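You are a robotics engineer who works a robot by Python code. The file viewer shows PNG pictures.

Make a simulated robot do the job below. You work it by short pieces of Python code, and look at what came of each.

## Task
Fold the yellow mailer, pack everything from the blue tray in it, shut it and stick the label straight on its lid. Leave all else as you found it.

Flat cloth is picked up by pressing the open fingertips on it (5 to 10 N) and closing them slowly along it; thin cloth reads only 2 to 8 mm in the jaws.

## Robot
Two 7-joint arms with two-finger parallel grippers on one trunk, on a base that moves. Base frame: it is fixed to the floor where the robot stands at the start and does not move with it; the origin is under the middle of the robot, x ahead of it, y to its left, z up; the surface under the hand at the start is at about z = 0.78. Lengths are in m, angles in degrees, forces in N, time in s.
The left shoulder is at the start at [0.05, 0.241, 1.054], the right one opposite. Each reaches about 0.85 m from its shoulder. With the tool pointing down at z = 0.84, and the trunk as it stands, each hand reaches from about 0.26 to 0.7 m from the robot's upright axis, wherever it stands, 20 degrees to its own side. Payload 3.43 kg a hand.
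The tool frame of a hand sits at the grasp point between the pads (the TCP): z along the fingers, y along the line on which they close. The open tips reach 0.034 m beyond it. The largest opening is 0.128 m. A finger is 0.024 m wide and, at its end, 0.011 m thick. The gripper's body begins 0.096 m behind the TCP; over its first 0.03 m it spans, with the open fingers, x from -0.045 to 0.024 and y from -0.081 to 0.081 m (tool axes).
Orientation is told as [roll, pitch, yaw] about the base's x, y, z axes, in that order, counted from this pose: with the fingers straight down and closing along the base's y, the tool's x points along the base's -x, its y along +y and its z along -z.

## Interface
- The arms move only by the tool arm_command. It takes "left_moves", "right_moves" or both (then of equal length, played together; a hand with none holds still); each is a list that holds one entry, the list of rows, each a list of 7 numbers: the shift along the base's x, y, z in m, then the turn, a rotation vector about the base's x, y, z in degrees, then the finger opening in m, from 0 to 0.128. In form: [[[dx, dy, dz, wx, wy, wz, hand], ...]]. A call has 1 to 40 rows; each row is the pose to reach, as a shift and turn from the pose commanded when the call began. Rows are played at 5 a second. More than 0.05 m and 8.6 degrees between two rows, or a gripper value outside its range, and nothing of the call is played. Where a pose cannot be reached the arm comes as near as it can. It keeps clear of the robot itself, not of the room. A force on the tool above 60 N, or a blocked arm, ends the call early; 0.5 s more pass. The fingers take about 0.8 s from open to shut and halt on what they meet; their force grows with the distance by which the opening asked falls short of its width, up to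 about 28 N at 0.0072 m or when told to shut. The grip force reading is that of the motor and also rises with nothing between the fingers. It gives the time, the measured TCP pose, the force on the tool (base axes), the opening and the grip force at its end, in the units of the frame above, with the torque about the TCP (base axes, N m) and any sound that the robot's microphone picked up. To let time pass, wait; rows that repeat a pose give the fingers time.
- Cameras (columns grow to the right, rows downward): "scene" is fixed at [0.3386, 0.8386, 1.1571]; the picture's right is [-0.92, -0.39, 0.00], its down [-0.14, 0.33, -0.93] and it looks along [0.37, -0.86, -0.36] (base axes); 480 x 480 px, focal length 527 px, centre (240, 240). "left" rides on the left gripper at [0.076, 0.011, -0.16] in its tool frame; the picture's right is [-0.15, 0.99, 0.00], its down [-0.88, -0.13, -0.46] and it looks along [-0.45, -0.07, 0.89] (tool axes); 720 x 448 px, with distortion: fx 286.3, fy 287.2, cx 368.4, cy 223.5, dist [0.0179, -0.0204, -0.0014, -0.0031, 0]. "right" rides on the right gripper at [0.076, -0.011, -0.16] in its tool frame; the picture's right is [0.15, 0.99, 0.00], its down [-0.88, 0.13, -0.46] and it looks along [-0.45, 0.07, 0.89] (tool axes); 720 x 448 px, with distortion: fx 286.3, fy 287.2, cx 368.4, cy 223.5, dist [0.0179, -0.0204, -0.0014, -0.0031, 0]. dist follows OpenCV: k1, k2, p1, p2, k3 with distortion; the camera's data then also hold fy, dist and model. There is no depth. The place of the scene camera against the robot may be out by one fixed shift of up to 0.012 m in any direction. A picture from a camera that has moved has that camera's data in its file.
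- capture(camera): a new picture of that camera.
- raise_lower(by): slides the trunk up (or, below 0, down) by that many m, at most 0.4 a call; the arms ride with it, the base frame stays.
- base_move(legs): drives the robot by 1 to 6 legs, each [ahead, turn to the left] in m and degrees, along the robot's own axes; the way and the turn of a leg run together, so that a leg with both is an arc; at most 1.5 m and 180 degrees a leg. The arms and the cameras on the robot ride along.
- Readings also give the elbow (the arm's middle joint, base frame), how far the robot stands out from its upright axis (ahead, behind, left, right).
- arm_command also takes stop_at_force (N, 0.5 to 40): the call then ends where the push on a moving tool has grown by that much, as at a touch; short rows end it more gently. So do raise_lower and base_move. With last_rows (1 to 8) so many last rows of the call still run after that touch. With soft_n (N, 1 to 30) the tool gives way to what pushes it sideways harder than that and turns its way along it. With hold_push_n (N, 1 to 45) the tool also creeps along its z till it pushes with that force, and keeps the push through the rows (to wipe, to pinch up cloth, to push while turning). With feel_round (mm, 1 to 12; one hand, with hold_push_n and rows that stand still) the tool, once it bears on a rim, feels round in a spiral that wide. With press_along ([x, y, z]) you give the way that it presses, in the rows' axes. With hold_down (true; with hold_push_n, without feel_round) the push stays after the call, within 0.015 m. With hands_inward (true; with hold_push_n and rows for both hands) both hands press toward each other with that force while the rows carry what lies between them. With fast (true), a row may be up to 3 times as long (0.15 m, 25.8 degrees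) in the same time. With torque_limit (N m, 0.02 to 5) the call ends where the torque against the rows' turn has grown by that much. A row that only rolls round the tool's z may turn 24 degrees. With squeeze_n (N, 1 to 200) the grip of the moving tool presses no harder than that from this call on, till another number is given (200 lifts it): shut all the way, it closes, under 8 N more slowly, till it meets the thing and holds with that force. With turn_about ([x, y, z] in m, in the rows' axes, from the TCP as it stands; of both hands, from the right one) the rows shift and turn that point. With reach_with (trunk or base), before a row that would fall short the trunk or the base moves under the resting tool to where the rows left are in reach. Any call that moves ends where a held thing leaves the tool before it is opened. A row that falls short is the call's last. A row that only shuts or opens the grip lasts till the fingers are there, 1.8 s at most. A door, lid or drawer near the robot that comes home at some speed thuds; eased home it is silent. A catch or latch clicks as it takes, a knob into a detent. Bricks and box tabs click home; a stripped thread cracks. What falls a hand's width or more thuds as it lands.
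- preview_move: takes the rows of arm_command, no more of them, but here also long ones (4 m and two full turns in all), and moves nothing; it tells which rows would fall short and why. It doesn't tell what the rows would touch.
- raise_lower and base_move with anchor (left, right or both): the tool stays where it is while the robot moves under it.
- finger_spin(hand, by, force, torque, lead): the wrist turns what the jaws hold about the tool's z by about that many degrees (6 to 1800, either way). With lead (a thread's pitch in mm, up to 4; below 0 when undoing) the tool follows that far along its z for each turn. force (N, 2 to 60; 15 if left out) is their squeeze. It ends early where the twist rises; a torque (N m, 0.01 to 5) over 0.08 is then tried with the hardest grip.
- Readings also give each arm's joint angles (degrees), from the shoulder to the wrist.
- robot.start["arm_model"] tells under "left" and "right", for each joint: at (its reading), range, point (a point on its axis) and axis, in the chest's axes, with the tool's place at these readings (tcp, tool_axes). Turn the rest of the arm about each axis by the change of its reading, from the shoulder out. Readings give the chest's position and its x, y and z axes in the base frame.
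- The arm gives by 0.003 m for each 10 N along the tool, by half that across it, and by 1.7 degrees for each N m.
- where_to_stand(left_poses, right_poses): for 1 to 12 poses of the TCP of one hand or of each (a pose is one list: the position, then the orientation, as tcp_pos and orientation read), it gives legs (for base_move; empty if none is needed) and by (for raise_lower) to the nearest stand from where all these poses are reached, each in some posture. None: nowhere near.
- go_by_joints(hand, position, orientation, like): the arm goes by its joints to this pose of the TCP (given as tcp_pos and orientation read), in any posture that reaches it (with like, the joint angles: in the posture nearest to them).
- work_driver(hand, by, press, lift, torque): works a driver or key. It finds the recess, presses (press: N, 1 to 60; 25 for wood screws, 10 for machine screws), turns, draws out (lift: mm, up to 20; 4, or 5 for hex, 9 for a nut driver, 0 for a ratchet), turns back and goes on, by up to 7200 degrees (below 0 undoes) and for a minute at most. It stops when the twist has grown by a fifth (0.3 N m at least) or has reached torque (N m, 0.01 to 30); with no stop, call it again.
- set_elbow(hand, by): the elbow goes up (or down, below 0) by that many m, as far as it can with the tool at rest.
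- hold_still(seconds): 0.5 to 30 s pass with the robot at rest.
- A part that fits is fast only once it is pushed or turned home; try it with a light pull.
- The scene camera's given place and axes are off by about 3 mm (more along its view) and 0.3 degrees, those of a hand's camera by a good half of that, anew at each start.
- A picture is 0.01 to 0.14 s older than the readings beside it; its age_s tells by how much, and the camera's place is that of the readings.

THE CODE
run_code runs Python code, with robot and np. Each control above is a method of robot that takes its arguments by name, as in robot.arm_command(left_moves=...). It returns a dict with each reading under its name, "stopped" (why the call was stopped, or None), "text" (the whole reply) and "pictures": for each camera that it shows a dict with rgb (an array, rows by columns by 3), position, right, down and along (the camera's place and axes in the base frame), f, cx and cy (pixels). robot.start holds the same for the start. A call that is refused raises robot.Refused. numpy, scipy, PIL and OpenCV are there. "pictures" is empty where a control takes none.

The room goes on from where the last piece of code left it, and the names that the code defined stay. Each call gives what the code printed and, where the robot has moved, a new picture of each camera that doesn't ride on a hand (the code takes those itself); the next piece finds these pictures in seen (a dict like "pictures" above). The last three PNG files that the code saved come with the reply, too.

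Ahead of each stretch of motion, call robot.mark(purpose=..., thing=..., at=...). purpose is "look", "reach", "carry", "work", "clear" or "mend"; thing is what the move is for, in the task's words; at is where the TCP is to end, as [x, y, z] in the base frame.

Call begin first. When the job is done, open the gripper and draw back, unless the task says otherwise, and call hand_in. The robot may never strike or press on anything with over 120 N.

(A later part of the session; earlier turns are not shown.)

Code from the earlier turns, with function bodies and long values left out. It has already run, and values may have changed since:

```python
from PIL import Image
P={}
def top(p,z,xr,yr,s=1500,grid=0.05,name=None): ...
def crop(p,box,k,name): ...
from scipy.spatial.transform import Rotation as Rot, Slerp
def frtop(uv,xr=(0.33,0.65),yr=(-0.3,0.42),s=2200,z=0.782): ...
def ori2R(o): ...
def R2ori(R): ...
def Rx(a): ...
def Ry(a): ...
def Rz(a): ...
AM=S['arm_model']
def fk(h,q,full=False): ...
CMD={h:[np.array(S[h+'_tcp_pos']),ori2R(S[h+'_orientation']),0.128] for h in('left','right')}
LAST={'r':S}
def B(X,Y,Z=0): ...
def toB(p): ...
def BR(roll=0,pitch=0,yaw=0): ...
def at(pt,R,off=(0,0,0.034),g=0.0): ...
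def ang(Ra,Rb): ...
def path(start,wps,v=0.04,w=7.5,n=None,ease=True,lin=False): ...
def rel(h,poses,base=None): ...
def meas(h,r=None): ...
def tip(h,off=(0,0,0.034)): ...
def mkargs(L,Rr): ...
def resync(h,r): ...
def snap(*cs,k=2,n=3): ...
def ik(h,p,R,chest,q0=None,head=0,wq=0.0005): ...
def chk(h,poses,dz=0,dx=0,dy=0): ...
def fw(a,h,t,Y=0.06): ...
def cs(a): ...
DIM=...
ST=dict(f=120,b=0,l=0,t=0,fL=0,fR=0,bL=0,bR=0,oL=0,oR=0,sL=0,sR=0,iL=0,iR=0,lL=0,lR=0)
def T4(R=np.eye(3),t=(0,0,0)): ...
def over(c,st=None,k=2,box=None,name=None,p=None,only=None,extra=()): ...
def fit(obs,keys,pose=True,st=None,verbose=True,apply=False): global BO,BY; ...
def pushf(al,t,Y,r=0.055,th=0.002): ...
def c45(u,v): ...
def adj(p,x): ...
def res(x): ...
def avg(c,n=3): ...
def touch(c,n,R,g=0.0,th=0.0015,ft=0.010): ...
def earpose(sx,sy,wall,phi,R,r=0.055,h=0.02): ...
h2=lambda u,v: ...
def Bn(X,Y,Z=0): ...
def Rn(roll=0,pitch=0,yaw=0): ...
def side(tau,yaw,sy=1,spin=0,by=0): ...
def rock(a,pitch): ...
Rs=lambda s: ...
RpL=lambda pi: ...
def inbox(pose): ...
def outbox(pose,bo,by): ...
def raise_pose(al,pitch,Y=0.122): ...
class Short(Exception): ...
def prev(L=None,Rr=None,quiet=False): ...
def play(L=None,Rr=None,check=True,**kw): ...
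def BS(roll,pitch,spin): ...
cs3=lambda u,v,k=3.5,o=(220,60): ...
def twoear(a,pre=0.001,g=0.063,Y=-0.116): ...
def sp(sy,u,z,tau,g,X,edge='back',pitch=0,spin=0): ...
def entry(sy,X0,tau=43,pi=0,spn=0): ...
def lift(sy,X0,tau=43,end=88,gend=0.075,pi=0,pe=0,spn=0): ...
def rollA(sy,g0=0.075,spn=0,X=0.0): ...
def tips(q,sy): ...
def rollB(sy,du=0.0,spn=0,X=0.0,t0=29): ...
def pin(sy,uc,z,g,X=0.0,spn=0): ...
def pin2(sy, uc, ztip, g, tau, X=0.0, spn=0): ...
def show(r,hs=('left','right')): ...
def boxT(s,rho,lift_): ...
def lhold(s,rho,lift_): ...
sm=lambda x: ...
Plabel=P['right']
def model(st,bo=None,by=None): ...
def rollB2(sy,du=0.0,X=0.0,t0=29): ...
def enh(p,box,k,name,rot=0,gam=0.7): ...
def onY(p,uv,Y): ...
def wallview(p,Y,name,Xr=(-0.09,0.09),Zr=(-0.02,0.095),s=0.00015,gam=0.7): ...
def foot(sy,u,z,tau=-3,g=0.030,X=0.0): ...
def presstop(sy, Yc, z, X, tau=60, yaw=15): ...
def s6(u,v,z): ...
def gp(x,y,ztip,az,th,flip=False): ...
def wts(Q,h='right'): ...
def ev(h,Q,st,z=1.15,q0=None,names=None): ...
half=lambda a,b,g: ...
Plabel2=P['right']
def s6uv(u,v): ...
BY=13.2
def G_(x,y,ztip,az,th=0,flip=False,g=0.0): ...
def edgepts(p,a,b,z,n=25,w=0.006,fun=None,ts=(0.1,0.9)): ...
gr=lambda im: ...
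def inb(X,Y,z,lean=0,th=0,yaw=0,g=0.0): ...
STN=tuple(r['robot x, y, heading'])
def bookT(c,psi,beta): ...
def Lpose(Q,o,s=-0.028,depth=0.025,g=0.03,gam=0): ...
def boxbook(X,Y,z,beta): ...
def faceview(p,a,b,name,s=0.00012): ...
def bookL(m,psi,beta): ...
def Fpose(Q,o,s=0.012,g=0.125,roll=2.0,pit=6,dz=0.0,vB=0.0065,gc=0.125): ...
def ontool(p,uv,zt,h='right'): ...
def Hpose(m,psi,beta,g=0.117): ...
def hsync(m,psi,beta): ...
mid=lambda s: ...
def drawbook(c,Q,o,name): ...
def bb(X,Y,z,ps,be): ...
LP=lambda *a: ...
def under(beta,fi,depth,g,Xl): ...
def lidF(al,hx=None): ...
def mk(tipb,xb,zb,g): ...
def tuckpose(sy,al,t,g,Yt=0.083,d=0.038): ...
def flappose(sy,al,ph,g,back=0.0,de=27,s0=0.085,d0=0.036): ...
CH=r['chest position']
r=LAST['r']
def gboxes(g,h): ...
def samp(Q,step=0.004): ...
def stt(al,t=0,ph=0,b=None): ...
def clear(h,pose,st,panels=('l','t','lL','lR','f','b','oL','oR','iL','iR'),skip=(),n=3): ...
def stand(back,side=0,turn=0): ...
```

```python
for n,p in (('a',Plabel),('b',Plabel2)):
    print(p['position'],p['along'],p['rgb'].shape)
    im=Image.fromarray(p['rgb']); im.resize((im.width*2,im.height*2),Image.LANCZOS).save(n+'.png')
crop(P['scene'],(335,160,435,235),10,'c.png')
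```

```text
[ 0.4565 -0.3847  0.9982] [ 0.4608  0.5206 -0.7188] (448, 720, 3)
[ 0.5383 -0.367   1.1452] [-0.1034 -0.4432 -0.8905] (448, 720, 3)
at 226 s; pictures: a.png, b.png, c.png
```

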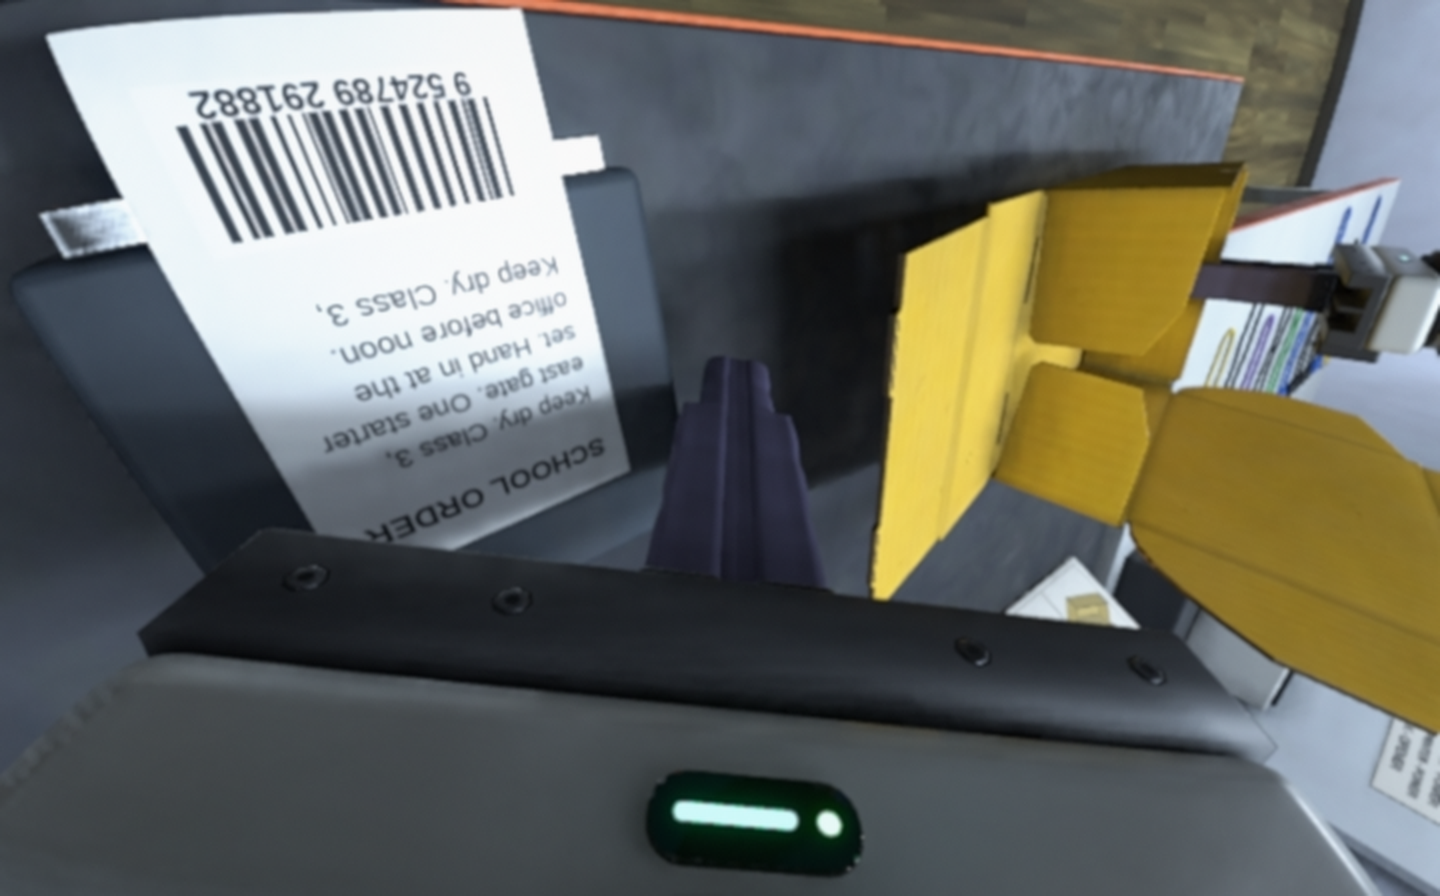

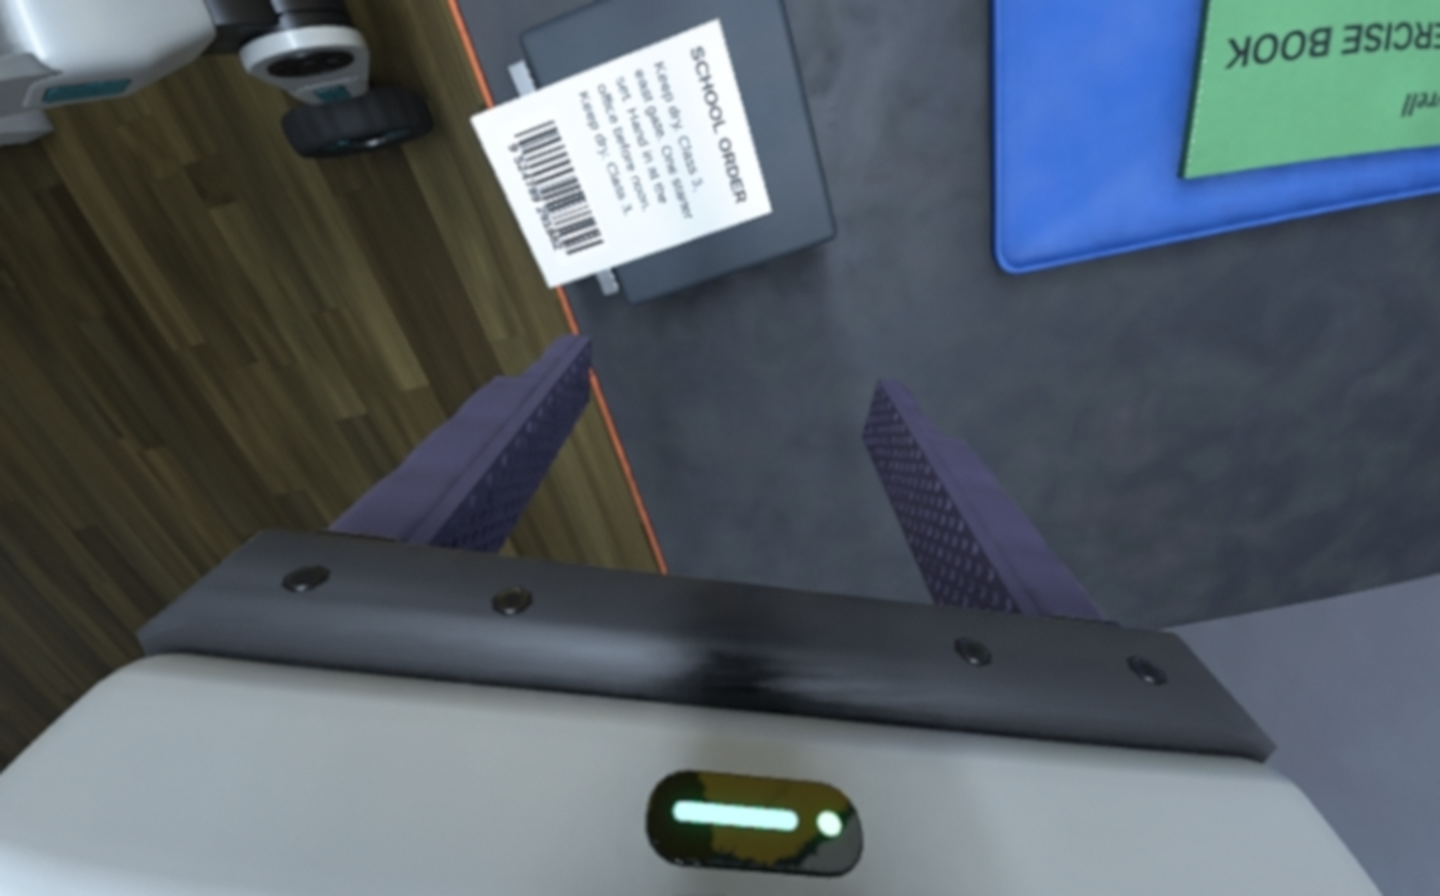

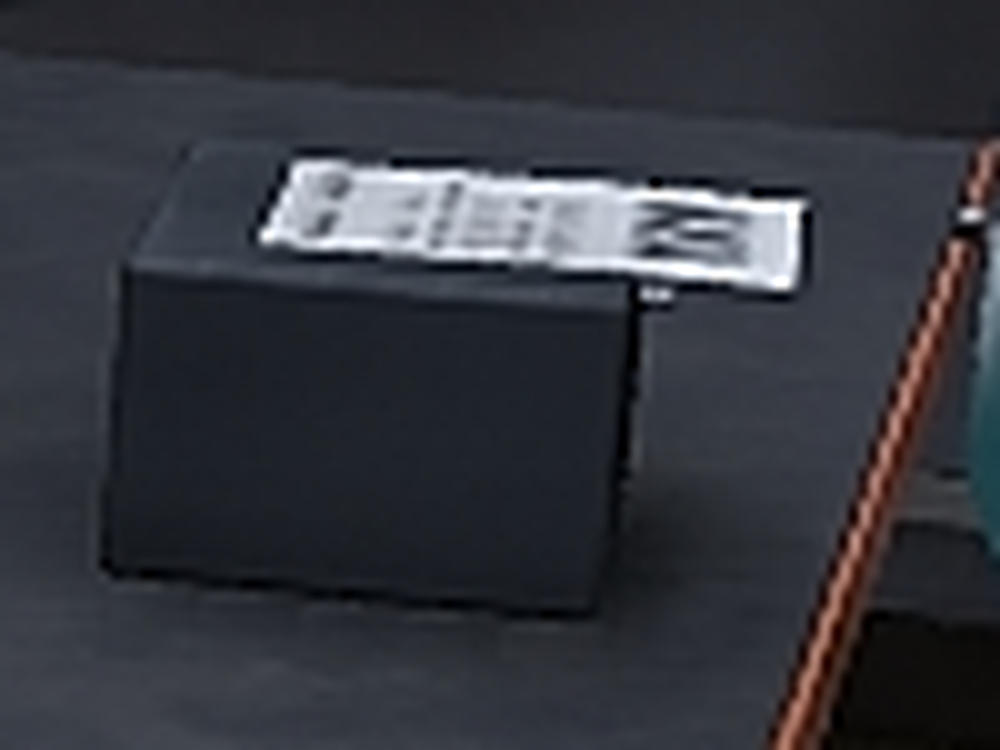

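```python
def hor(pt,az,p,side,g=0.0,yaw=0):
    """fingers towards azimuth az, pitched down by p, closing vertically; side=+1: camera to the left; yaw: turn about the closing axis"""
    Q=Rz(az)@Ry(p)@Rz(yaw); z=Q[:,0]; x=side*Q[:,1]
    return at(pt,np.c_[x,np.cross(z,x),z],g=g)
LN=np.array([0.4323,-0.3663,0.852]); LU=Rz(5)@[1,0,0]
for back in (0.12,0.17):
    st=stand(back); print('=== back',back,np.round(st,3))
    for h,sy in (('left',1),('right',-1)):
        print(h)
        ev(h,[flappose(sy,73,0,0.02,0.06),flappose(sy,73,0,0),flappose(sy,75,50,0),flappose(sy,75,100,0),flappose(sy,60,98,0),flappose(sy,45,95,0),flappose(sy,45,90,0.02,0.06)],st,1.148)
    for side in (1,-1):
        print('label side',side)
        ev('right',[hor(LN-0.04*LU,5,10,side),hor(LN+0.018*LU,5,10,side),hor(LN+[-0.02,0.1,0.08],5,10,side),hor(B(-0.04,0,0.095),BY,12,side),hor(B(-0.09,0,0.095),BY,12,side)],st,1.148,q0=[-10,30,0,90,-90*side,20,0])
```

```text
=== back 0.12 [ 1.12e-01 -8.00e-03  1.21e+01]
left
     [0.656 0.335 1.019] [ 80  44 -59  77 -88  84 -63] err 0.000 0.0 elbow [0.3  0.49 1.12]
     [0.677 0.312 0.968] [ 76  40 -61  74 -91  78 -64] err 0.000 0.0 elbow [0.31 0.47 1.1 ]
     [0.648 0.287 0.958] [  63   47  -56  106 -121   71    9] err 0.000 0.0 elbow [0.27 0.49 1.05]
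     [0.646 0.244 0.956] [  60   26  -56  108 -153   99   67] err 0.000 0.0 elbow [0.33 0.41 1.01]
     [0.623 0.24  0.932] [  92   35 -109  120 -156   82  109] err 0.000 0.0 elbow [0.34 0.45 1.15]
     [0.607 0.239 0.903] [ 108   10 -147  121 -164   87  151] err 0.003 1.9 elbow [0.39 0.34 1.23]
     [0.55  0.231 0.921] [ 111   10 -147  134 -164   96  150] err 0.004 2.5 elbow [0.39 0.34 1.24]
right
     [ 0.74  -0.042  1.019] [ 81  38 -61  77 -90  82 -58] err 0.000 0.0 elbow [ 0.5  -0.35  1.12]
     [ 0.749 -0.012  0.968] [ 77  34 -63  74 -93  77 -59] err 0.000 0.0 elbow [ 0.5  -0.33  1.1 ]
     [ 0.712 -0.001  0.958] [  64   38  -57  104 -126   75   13] err 0.000 0.0 elbow [ 0.48 -0.36  1.04]
     [0.692 0.037 0.956] [  62   17  -59  103 -156  101   69] err 0.000 0.0 elbow [ 0.49 -0.25  1.01]
     [0.67  0.031 0.932] [  86   26 -103  115 -156   87  107] err 0.000 0.0 elbow [ 0.52 -0.29  1.13]
     [0.655 0.025 0.903] [ 106    3 -143  116 -161   87  150] err 0.000 0.0 elbow [ 0.51 -0.18  1.22]
     [0.6   0.008 0.921] [ 110    2 -144  129 -161   96  151] err 0.000 0.0 elbow [ 0.5  -0.17  1.24]
label side 1
     [ 0.359 -0.373  0.858] [ -53  -23   64  129  -67   60 -172] err 0.016 7.1 elbow [-0.03 -0.18  0.96]
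     [ 0.417 -0.368  0.858] [ -47  -23   58  131  -75   52 -172] err 0.005 2.5 elbow [-0.01 -0.17  0.94]
     [ 0.379 -0.269  0.938] [ -64  -23   50  144  -63   51 -172] err 0.037 12.0 elbow [-0.06 -0.18  1.01]
     [0.593 0.124 0.884] [ -20  -23  -20  105 -164    3 -132] err 0.024 17.6 elbow [ 0.11 -0.13  0.88]
     [0.545 0.113 0.884] [ -29  -23  -31  104 -128  -19 -172] err 0.018 12.6 elbow [ 0.07 -0.13  0.89]
label side -1
     [ 0.359 -0.373  0.858] [ -58   88  -56  127   86  105 -127] err 0.000 0.0 elbow [ 0.26 -0.54  1.13]
     [ 0.417 -0.368  0.858] [ -53   94  -51  130   95   99 -125] err 0.000 0.0 elbow [ 0.29 -0.53  1.14]
     [ 0.379 -0.269  0.938] [  14   81 -128  144   79  109 -153] err 0.016 5.2 elbow [ 0.28 -0.53  1.08]
     [0.593 0.124 0.884] [  60    8 -105  104  161  100 -168] err 0.000 0.0 elbow [ 0.48 -0.2   0.99]
     [0.545 0.113 0.884] [  59    6 -109  110  159  109 -168] err 0.000 0.0 elbow [ 0.47 -0.19  0.98]
=== back 0.17 [ 0.063 -0.018 12.1  ]
left
     [0.656 0.335 1.019] [ 83  34 -59  58 -90  85 -72] err 0.000 0.0 elbow [0.29 0.44 1.13]
     [0.677 0.312 0.968] [ 79  30 -61  55 -92  79 -74] err 0.000 0.0 elbow [0.3  0.42 1.11]
     [0.648 0.287 0.958] [  71   43  -64   92 -117   65    5] err 0.000 0.0 elbow [0.25 0.47 1.08]
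     [0.646 0.244 0.956] [  67   26  -63   96 -148   90   67] err 0.000 0.0 elbow [0.3  0.4  1.05]
     [0.623 0.24  0.932] [  87   34 -102  109 -156   76  101] err 0.000 0.0 elbow [0.29 0.44 1.13]
     [0.607 0.239 0.903] [ 108   11 -147  112 -164   77  148] err 0.003 1.9 elbow [0.34 0.34 1.23]
     [0.55  0.231 0.921] [ 112   12 -147  125 -164   86  146] err 0.005 2.9 elbow [0.33 0.34 1.25]
right
     [ 0.74  -0.042  1.019] [ 84  29 -60  59 -92  83 -68] err 0.000 0.0 elbow [ 0.46 -0.32  1.13]
     [ 0.749 -0.012  0.968] [ 80  24 -62  54 -94  77 -70] err 0.000 0.0 elbow [ 0.47 -0.29  1.11]
     [ 0.712 -0.001  0.958] [  71   35  -64   91 -121   68    9] err 0.000 0.0 elbow [ 0.44 -0.35  1.07]
     [0.692 0.037 0.956] [  68   17  -63   91 -152   92   68] err 0.000 0.0 elbow [ 0.45 -0.25  1.04]
     [0.67  0.031 0.932] [  84   25  -99  104 -156   80  100] err 0.000 0.0 elbow [ 0.47 -0.29  1.11]
     [0.655 0.025 0.903] [ 105    5 -143  107 -162   79  146] err 0.000 0.0 elbow [ 0.46 -0.19  1.22]
     [0.6   0.008 0.921] [ 110    5 -144  121 -163   86  146] err 0.000 0.0 elbow [ 0.46 -0.2   1.24]
label side 1
     [ 0.359 -0.373  0.858] [ -50  -23   57  132  -74   51 -172] err 0.008 3.6 elbow [-0.07 -0.19  0.95]
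     [ 0.417 -0.368  0.858] [ -45  -18   49  131  -80   41 -171] err 0.000 0.0 elbow [-0.05 -0.21  0.93]
     [ 0.379 -0.269  0.938] [ -57  -23   41  144  -74   43 -172] err 0.033 9.2 elbow [-0.09 -0.19  0.98]
     [0.593 0.124 0.884] [  -9  -23  -15   98 -164    6 -129] err 0.024 18.4 elbow [ 0.11 -0.13  0.87]
     [0.545 0.113 0.884] [ -20  -23  -20  105 -164    3 -132] err 0.024 17.6 elbow [ 0.06 -0.14  0.88]
label side -1
     [ 0.359 -0.373  0.858] [ -54   92  -51  130   93   99 -127] err 0.000 0.0 elbow [ 0.23 -0.55  1.14]
     [ 0.417 -0.368  0.858] [ -49   96  -45  131  102   92 -126] err 0.000 0.0 elbow [ 0.25 -0.54  1.15]
     [ 0.379 -0.269  0.938] [  39   80 -139  144   90  105 -150] err 0.021 7.2 elbow [ 0.26 -0.53  1.09]
     [0.593 0.124 0.884] [  61    9 -101   97  162   91 -169] err 0.000 0.0 elbow [ 0.43 -0.21  1.  ]
     [0.545 0.113 0.884] [  60    8 -105  104  161  100 -168] err 0.000 0.0 elbow [ 0.43 -0.21  0.99]
at 226 s; pictures: none, as the robot has not moved
```

```python
import time
def seq(h,Q,st,z,q0):
    ch=np.array([st[0],st[1],z]); q=np.array(q0,float); rg=np.array(AM[h]['range']); qs=[]; worst=0; mg=999
    for p in Q:
        q,ep,er=ik(h,p[0],p[1],ch,q,st[2]); qs.append(q); worst=max(worst,ep*1000+er); mg=min(mg,np.minimum(q-rg[:,0],rg[:,1]-q).min())
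    qs=np.array(qs); return worst,mg,np.abs(np.diff(qs,axis=0)).sum(),qs
t0=time.time()
for back in (0,0.06,0.12,0.18):
  for z in (1.148,1.08,1.02):
    st=stand(back); o=[]
    for ale in (55,50,45):
        Q=[flappose(1,73,0,0.02,0.06,24),flappose(1,73,0,0,0,24),flappose(1,75,50,0,0,24),flappose(1,75,100,0,0,24),flappose(1,62,98,0,0,24),flappose(1,ale,95,0,0,24),flappose(1,ale,90,0.02,0.06,24)]
        w,mg,tr,qs=seq('left',Q,st,z,[80,44,-59,77,-88,84,-63]); o.append('%d: err %.1f mg %.0f %s'%(ale,w,mg,qs[-1].round().astype(int).tolist()))
    print(back,z,' | '.join(o))
print(time.time()-t0)
```

```text
0 1.148 55: err 38.1 mg 0 [107, 12, -125, 144, -141, 108, 141] | 50: err 33.9 mg 0 [110, -7, -140, 144, -141, 110, 165] | 45: err 25.6 mg 0 [106, -12, -147, 144, -145, 115, 172]
0 1.08 55: err 43.2 mg 0 [110, 23, -101, 144, -123, 109, 122] | 50: err 49.8 mg 0 [118, 7, -118, 144, -124, 108, 144] | 45: err 47.9 mg 0 [119, -12, -131, 144, -126, 111, 168]
0 1.02 55: err 34.3 mg 0 [113, 31, -85, 144, -112, 109, 110] | 50: err 47.5 mg 0 [120, 22, -97, 144, -113, 109, 123] | 45: err 55.4 mg 0 [127, 5, -111, 144, -114, 109, 144]
0.06 1.148 55: err 5.5 mg 0 [120, 21, -138, 144, -151, 86, 139] | 50: err 6.4 mg 0 [114, 15, -141, 144, -159, 96, 146] | 45: err 1.2 mg 0 [109, 9, -147, 144, -164, 105, 153]
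0.06 1.08 55: err 13.5 mg 0 [81, 39, -81, 144, -149, 109, 92] | 50: err 23.5 mg 0 [93, 34, -101, 144, -154, 108, 107] | 45: err 26.0 mg 0 [122, 8, -137, 144, -147, 99, 150]
0.06 1.02 55: err 7.2 mg 0 [94, 40, -76, 144, -134, 108, 92] | 50: err 22.1 mg 0 [98, 36, -87, 144, -138, 109, 100] | 45: err 32.9 mg 0 [109, 28, -106, 144, -142, 109, 117]
0.12 1.148 55: err 0.0 mg 7 [110, 34, -128, 135, -155, 81, 120] | 50: err 0.0 mg 2 [115, 22, -141, 136, -162, 84, 138] | 45: err 3.1 mg 0 [113, 13, -147, 135, -164, 91, 148]
0.12 1.08 55: err 0.0 mg 7 [85, 44, -86, 137, -151, 95, 89] | 50: err 0.0 mg 5 [111, 38, -120, 139, -154, 87, 114] | 45: err 0.0 mg 3 [123, 22, -140, 141, -159, 87, 139]
0.12 1.02 55: err 0.0 mg 9 [77, 39, -64, 135, -146, 104, 76] | 50: err 0.0 mg 4 [88, 43, -82, 140, -150, 99, 88] | 45: err 0.0 mg 1 [114, 39, -115, 143, -153, 91, 112]
0.18 1.148 55: err 0.0 mg 7 [102, 37, -118, 123, -156, 74, 107] | 50: err 0.0 mg 3 [115, 23, -140, 125, -161, 73, 132] | 45: err 3.4 mg 0 [115, 15, -147, 124, -164, 79, 144]
0.18 1.08 55: err 0.0 mg 8 [82, 42, -82, 125, -152, 87, 81] | 50: err 0.0 mg 7 [106, 39, -115, 128, -155, 79, 106] | 45: err 0.0 mg 4 [122, 24, -140, 130, -160, 76, 133]
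0.18 1.02 55: err 0.0 mg 10 [77, 38, -64, 124, -148, 96, 69] | 50: err 0.0 mg 8 [87, 42, -82, 128, -152, 89, 83] | 45: err 0.0 mg 7 [112, 39, -115, 131, -155, 81, 107]
50.26367998123169
at 226 s; pictures: none, as the robot has not moved
```

```python
t0=time.time()
rng=np.random.default_rng(1)
def labelQ(p,side,yaw):
    ud=Rz(5+yaw)@[1,0,0]; ub=Rz(BY+yaw)@[1,0,0]
    pk=LN+0.018*LU; pl=B(-0.04,0,0.095)
    return [hor(pk-0.05*ud,5,p,side,0,yaw),hor(pk,5,p,side,0,yaw),hor(pk+[0,0,0.06],5,p,side,0,yaw),hor(pk*0.67+pl*0.33+[0.02,0,0.06],7,p,side,0,yaw),hor(pk*0.33+pl*0.67+[0,0,0.05],10,p,side,0,yaw),hor(pl,BY,p,side,0,yaw),hor(pl-0.04*ub,BY,p,side,0,yaw)]
def best(h,Q,st,z,starts):
    res=[]
    for q0 in starts:
        w,mg,tr,qs=seq(h,Q[::-1],st,z,q0); res.append((round(w,1),-round(min(mg,7)),round(tr),qs[::-1]))
    res.sort(key=lambda r:r[:3]); return res[0]
for back,z in ((0.18,1.148),(0.18,1.03)):
  for p in (12,28):
    for side in (-1,1):
      for yaw in (0,30):
        if time.time()-t0>100: break
        b=best('right',labelQ(p,side,yaw),stand(back),z,[[60,9,-101,97,162,91,-169 if side<0 else 11],[20,0,-50,90,0,-50,0 if side<0 else 150]])
        print(back,z,p,side,yaw,b[:3],b[3][1].round().astype(int).tolist(),b[3][5].round().astype(int).tolist())
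print(time.time()-t0)
```

```text
0.18 1.148 12 -1 0 (np.float64(14.7), 0, 489) [47, 98, -133, 133, 101, 78, -128] [61, 9, -100, 95, 162, 89, -170]
0.18 1.148 12 -1 30 (np.float64(0.0), -7, 475) [39, 105, -117, 111, 61, 64, -85] [68, 30, -106, 104, 149, 49, -156]
0.18 1.148 12 1 0 (np.float64(14.7), 0, 533) [41, 98, -127, 133, 102, 79, 52] [54, 9, -92, 95, 156, 87, 4]
0.18 1.148 12 1 30 (np.float64(0.0), -7, 475) [39, 105, -117, 111, 61, 64, 95] [68, 30, -106, 104, 149, 49, 24]
0.18 1.148 28 -1 0 (np.float64(54.1), 0, 629) [51, 115, -122, 144, 119, 48, -139] [57, 11, -92, 98, 164, 86, -172]
0.18 1.148 28 -1 30 (np.float64(0.0), -5, 685) [4, 114, -84, 119, -113, -56, 105] [40, 27, -61, 107, 10, -46, -33]
0.18 1.148 28 1 0 (np.float64(54.1), 0, 676) [-34, -15, 56, 144, 61, -62, 47] [30, -2, -53, 98, -27, -80, 142]
0.18 1.148 28 1 30 (np.float64(0.0), -5, 619) [-46, 18, 56, 119, 106, -65, 36] [30, 20, -47, 107, 12, -49, 131]
0.18 1.03 12 -1 0 (np.float64(79.1), 0, 715) [71, 139, -130, 144, 82, 35, -113] [70, 11, -96, 106, 164, 95, -172]
0.18 1.03 12 -1 30 (np.float64(8.9), 0, 710) [-39, 13, 69, 126, 115, -71, -145] [42, 27, -57, 116, 0, -49, -34]
0.18 1.03 12 1 0 (np.float64(79.1), 0, 804) [-20, -17, 77, 144, 86, -73, 38] [31, -4, -53, 107, -38, -79, 140]
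0.18 1.03 12 1 30 (np.float64(8.9), 0, 659) [-39, 13, 69, 126, 114, -71, 35] [34, 21, -47, 116, 3, -49, 133]
0.18 1.03 28 -1 0 (np.float64(103.3), 0, 854) [-1, 4, 82, 144, 73, -108, -119] [51, 0, -57, 105, -9, -98, -35]
0.18 1.03 28 -1 30 (np.float64(4.3), 0, 569) [-14, 17, 77, 129, 95, -103, -117] [49, 24, -51, 115, 23, -63, -40]
0.18 1.03 28 1 0 (np.float64(69.7), 0, 792) [125, 26, 109, 144, -73, -108, -79] [43, -7, -49, 105, -19, -96, 135]
0.18 1.03 28 1 30 (np.float64(4.3), 0, 518) [-11, 16, 78, 129, 94, -106, 64] [41, 17, -42, 115, 21, -67, 129]
40.90227389335632
at 226 s; pictures: none, as the robot has not moved
```

```python
tl=toB(tip('left')); print(tl)
R_l=CMD['left'][1]
Rt=tuckpose(1,95,0,0)[1]
def mixR(A,Bm,s): return Slerp([0,1],Rot.from_matrix([A,Bm]))(s).as_matrix()
wl=[at(B(tl[0]+0.004,tl[1]+0.004,0.075),R_l,g=0.06)+(0.03,),
    at(B(0.0,0.025,0.135),mixR(R_l,Rt,0.2),g=0.045),
    at(B(0.03,0.115,0.225),mixR(R_l,Rt,0.7),g=0.034),
    at(B(0.075,0.142,0.268),mixR(R_l,Rt,0.95),g=0.03),
    tuckpose(1,95,0,0.03,Yt=0.132)+(0.02,),
    tuckpose(1,95,0,0.03,Yt=0.083)+(0.02,)]
th=38
wr=[G_(1.031,-0.408,0.83,1,th,True)+(0.025,),G_(0.93,-0.265,0.868,10,th,True),inb(0,-0.30,0.108,0,th,-42),inb(0.003,-0.15,0.112,0,th,-8),inb(0.005,-0.05,0.098,0,th,0),inb(0.005,-0.034,0.06,0,th,0)+(0.022,),inb(0.005,-0.034,0.0305,0,th,0)+(0.015,)]
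L=path(CMD['left'],wl); Rr=path(CMD['right'],wr); print(len(L),len(Rr))
L=path(CMD['left'],wl,n=max(len(L),len(Rr)-2))
Tl=np.array([[x,y,z] for x in(-0.042,0.033,0.108) for y in(-0.0285,0.0285) for z in(-0.007,0.004)])
R_r=CMD['right'][1]; Titem=(Tl@Rz(1).T+tip('right')-meas('right')[0])@meas('right')[1]
Lp,Rp=mkargs(L,Rr)
mod=model(ST); allp=np.vstack([samp(mod[k]) for k in('l','t','lL','lR','f','b','oL','oR','iL','iR')])
for i,(a,b) in enumerate(zip(Lp,Rp)):
    it=Titem@b[1].T+b[0]; X=(allp-b[0])@b[1]
    Ri=R_r.T@Rz(1); Xi=(X-[0,0,0.034])@Ri; d=np.maximum(np.array([-0.042,-0.0285,-0.007])-Xi,Xi-np.array([0.108,0.0285,0.004])); di=np.linalg.norm(np.maximum(d,0),axis=1).min()
    print(i,clear('left',a,ST,n=1),clear('right',(b[0],b[1],0.057),ST,n=1),'item %.3f xmax %.3f y %.3f'%(di,it[:,0].max(),it[it[:,0].argmax(),1]))
prev(L,Rr)
```

```text
[-0.01387214 -0.02579873  0.02852455]
19 25
0 [(10.8, 'f', 'fin+')] [(345.7, 'lR', 'wrist')] item 0.433 xmax 1.144 y -0.439
1 [(26.0, 'f', 'fin+')] [(342.2, 'lR', 'wrist')] item 0.422 xmax 1.140 y -0.435
2 [(36.7, 'f', 'tip+')] [(331.4, 'lR', 'wrist')] item 0.400 xmax 1.130 y -0.415
3 [(48.2, 'f', 'tip+')] [(301.3, 'lR', 'rail')] item 0.360 xmax 1.109 y -0.376
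4 [(61.9, 'l', 'tip-')] [(257.3, 'lR', 'rail')] item 0.312 xmax 1.083 y -0.331
5 [(61.2, 'l', 'tip-')] [(219.0, 'lR', 'rail')] item 0.267 xmax 1.055 y -0.291
6 [(59.5, 'l', 'tip-')] [(196.7, 'lR', 'rail')] item 0.238 xmax 1.029 y -0.258
7 [(55.8, 't', 'rail')] [(183.8, 'lR', 'rail')] item 0.214 xmax 0.997 y -0.226
8 [(55.1, 't', 'rail')] [(174.5, 'lR', 'fin-')] item 0.183 xmax 0.960 y -0.196
9 [(53.0, 'l', 'tip-')] [(159.0, 'lR', 'tip-')] item 0.144 xmax 0.920 y -0.169
10 [(50.6, 'l', 'tip-')] [(150.9, 'lR', 'tip-')] item 0.102 xmax 0.881 y -0.142
11 [(47.3, 'lL', 'fin-')] [(150.0, 'lR', 'tip-')] item 0.070 xmax 0.845 y -0.115
12 [(45.2, 'lL', 'tip-')] [(149.1, 'lR', 'tip-')] item 0.055 xmax 0.817 y -0.086
13 [(41.2, 'lL', 'tip-')] [(135.8, 'lR', 'tip+')] item 0.042 xmax 0.797 y -0.054
14 [(34.0, 'lL', 'tip-')] [(107.7, 'lR', 'tip+')] item 0.018 xmax 0.779 y -0.017
15 [(31.8, 'lL', 'tip-')] [(77.9, 'lR', 'tip+')] item 0.023 xmax 0.761 y 0.023
16 [(31.6, 't', 'tip-')] [(54.7, 'lR', 'tip+')] item 0.027 xmax 0.742 y 0.064
17 [(27.4, 't', 'tip-')] [(40.0, 'oR', 'tip-')] item 0.027 xmax 0.732 y -0.047
18 [(24.7, 't', 'tip-')] [(25.0, 'iR', 'tip+')] item 0.025 xmax 0.726 y -0.002
19 [(20.0, 't', 'tip+')] [(33.5, 'lR', 'rail')] item 0.021 xmax 0.720 y 0.042
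20 [(11.3, 't', 'tip+')] [(29.8, 'lR', 'rail')] item 0.032 xmax 0.716 y 0.062
21 [(13.0, 't', 'tip+')] [(27.7, 'lR', 'rail')] item 0.040 xmax 0.714 y 0.071
22 [(14.8, 't', 'tip-')] [(26.2, 'lR', 'rail')] item 0.042 xmax 0.714 y 0.073
23 [(14.8, 't', 'tip-')] [(24.9, 'lR', 'rail')] item 0.042 xmax 0.714 y 0.073
24 [(14.8, 't', 'tip-')] [(24.3, 'lR', 'rail')] item 0.042 xmax 0.714 y 0.073
25 rows: every row is in reach
at 226 s; pictures: scene
```

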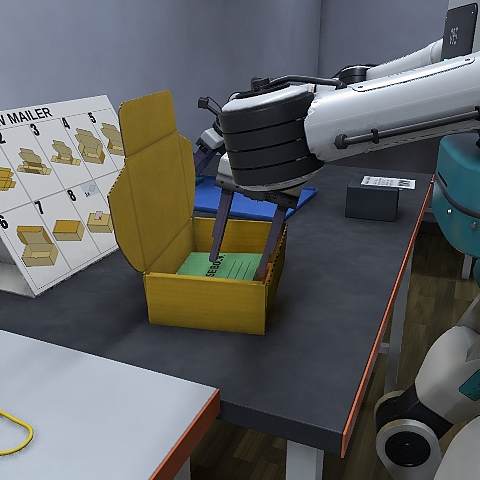

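```python
wr=[G_(1.031,-0.408,0.83,1,th,True)+(0.025,),G_(0.925,-0.268,0.872,10,th,True),inb(-0.008,-0.30,0.115,0,th,-40),inb(-0.002,-0.15,0.117,0,th,-6),inb(0.004,-0.05,0.10,0,th,0),inb(0.005,-0.034,0.06,0,th,0)+(0.022,),inb(0.005,-0.034,0.0305,0,th,0)+(0.015,)]
Rr=path(CMD['right'],wr); L=path(CMD['left'],wl,n=len(Rr)-2)
robot.mark(purpose='carry',thing='geometry set into the yellow mailer',at=[float(x) for x in Rr[-1][0]])
r=play(L,Rr)
snap('scene','left','right')
```

```text
t 231.3 stopped: None
  left [0.7448, 0.2768, 1.0521] [85.1, 85.2, -172.3] F [0.6, 0.4, -0.5] M [0.02, 0.04, 0.04] open 0.0297 0.0 q [56, 41, -44, 65, -34, 78, -77]
  right [0.6832, 0.0879, 0.8393] [0.1, 38.0, -77.4] F [-0.6, -0.7, -0.3] M [0.05, 0.01, 0.01] open 0.0571 27.8 q [59, 36, -70, 97, -92, 63, -39]
  ! left off the aim by [ 0.0026  0.0001 -0.0015] 0.5
at 231 s; pictures: scene, scene.png, left.png, right.png
```

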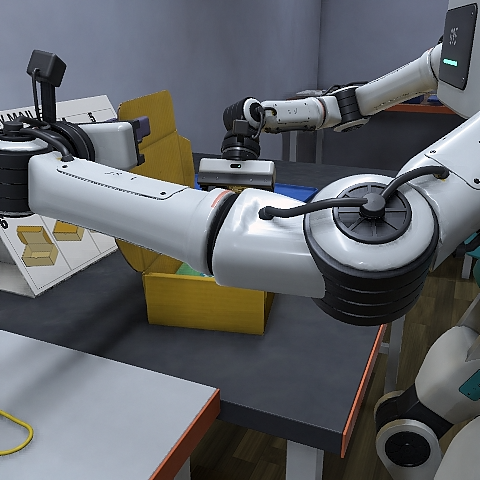

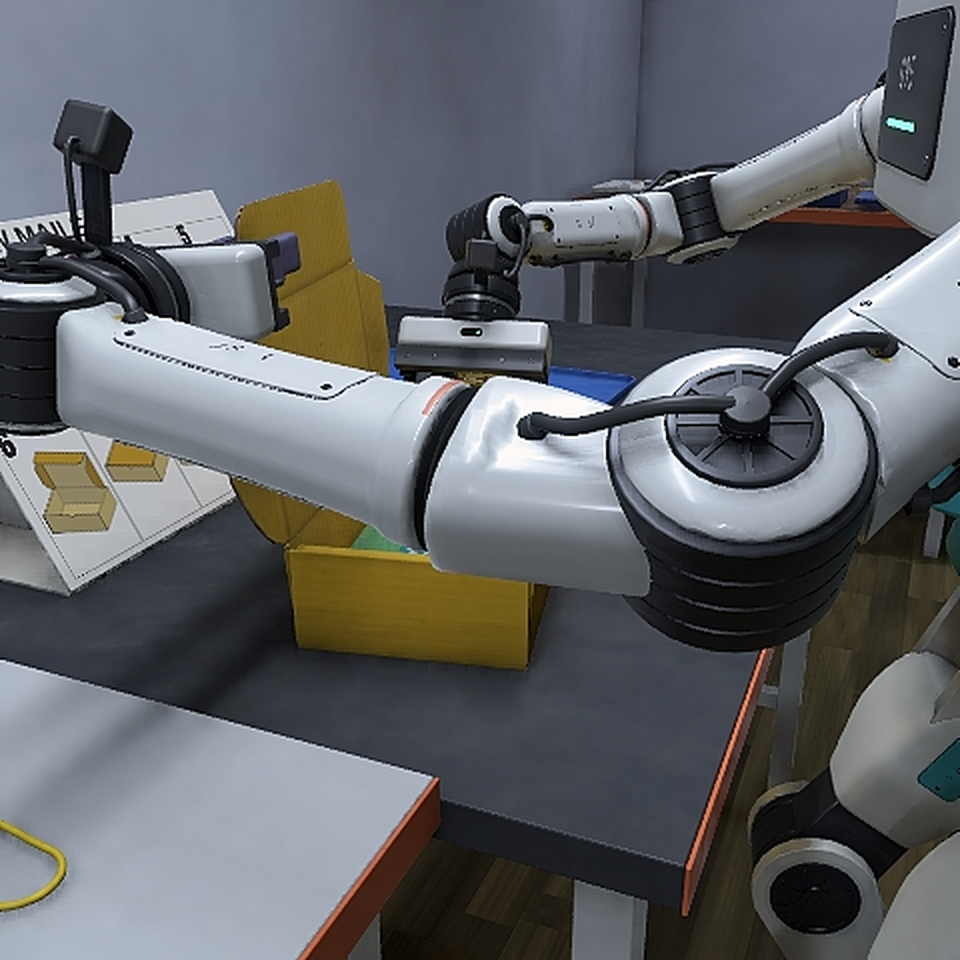

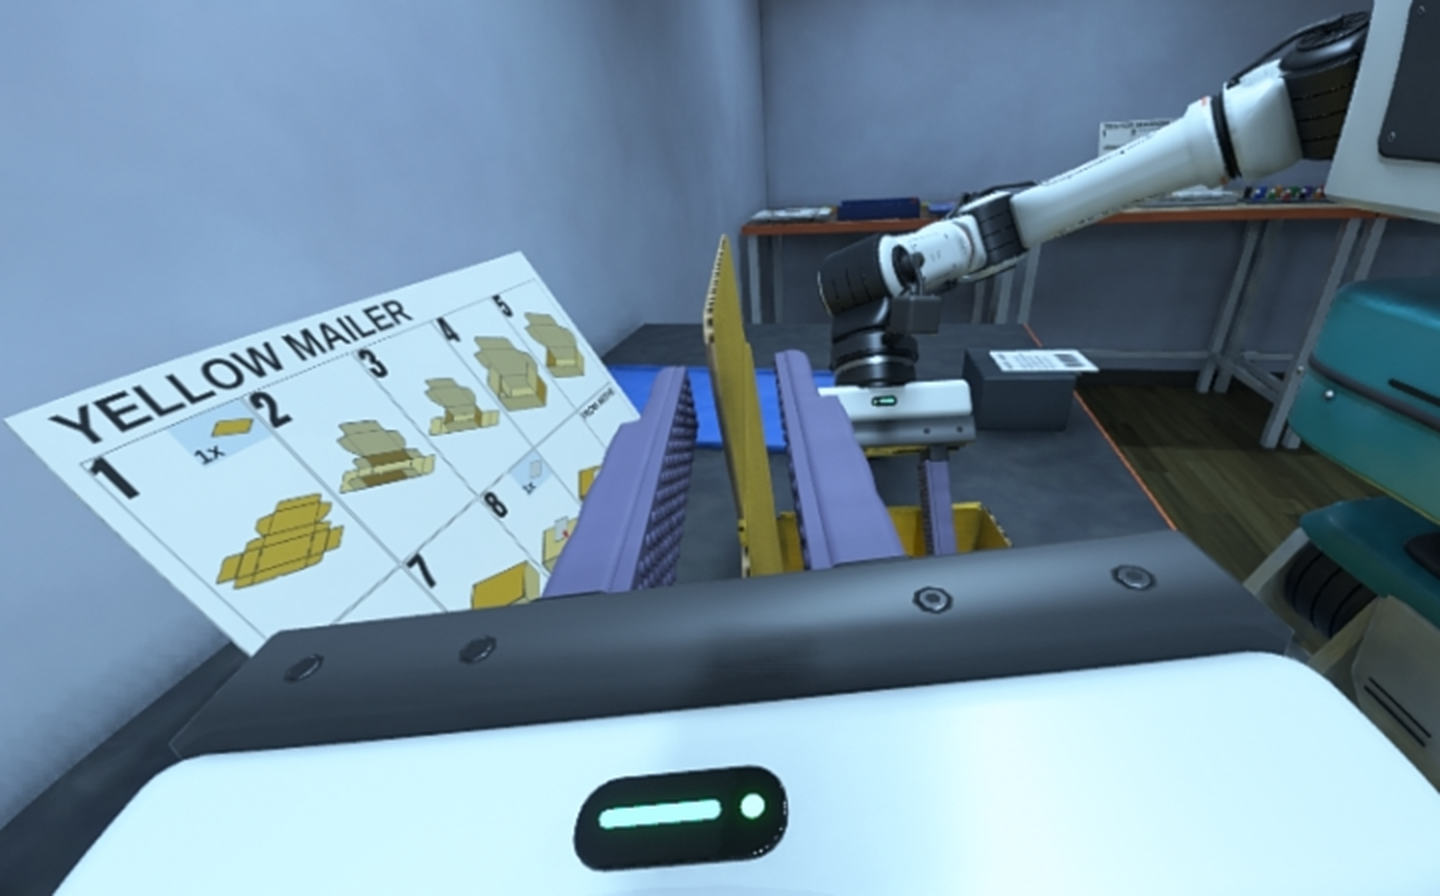

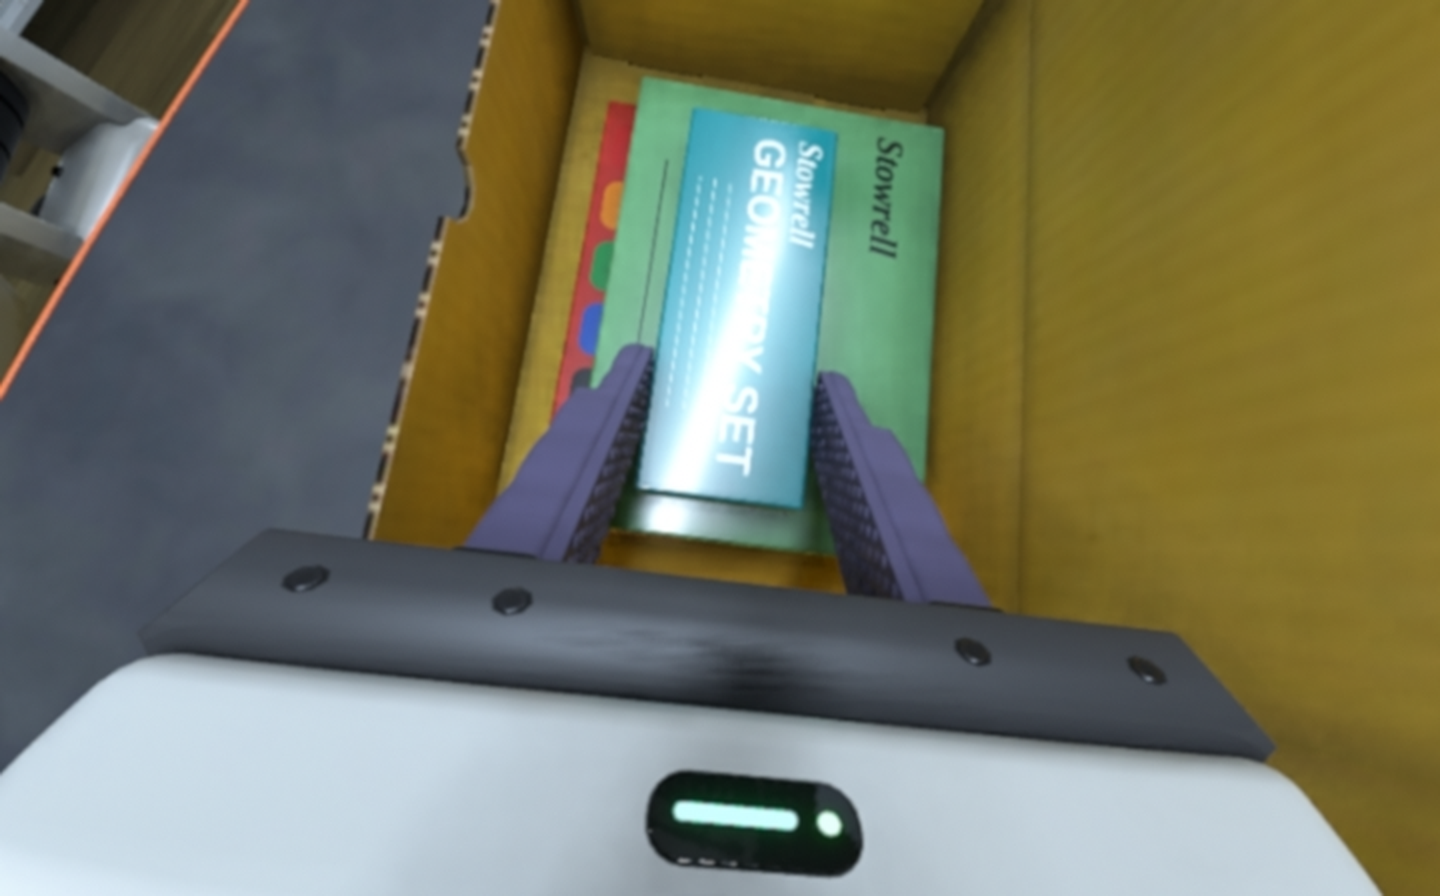

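```python
p,R=meas('left'); g=0.0297
ex=[np.array([p+R@[x,sy*g/2,z] for x,z in((0.0107,0.034),(-0.0107,0.034),(-0.012,-0.09),(0.012,-0.09))]) for sy in(1,-1)]
ex+=[np.array([p+R@[0.0107,sy*g/2,0.034],p+R@[0.0107,sy*(g/2+0.0095),0.034],p+R@[0.012,sy*(g/2+0.0095),-0.008]]) for sy in(1,-1)]
over('left',k=5,box=(280,100,480,300),name='a.png',only=('t','l','lL'),extra=ex)
crop(P['left'],(280,100,480,300),5,'b.png')
over('scene',k=5,box=(90,70,290,270),name='c.png',only=('t','l','lL','lR'),extra=ex)
print(toB(tip('left')))
```

```text
[0.10786327 0.08253092 0.26985698]
at 231 s; pictures: a.png, b.png, c.png
```

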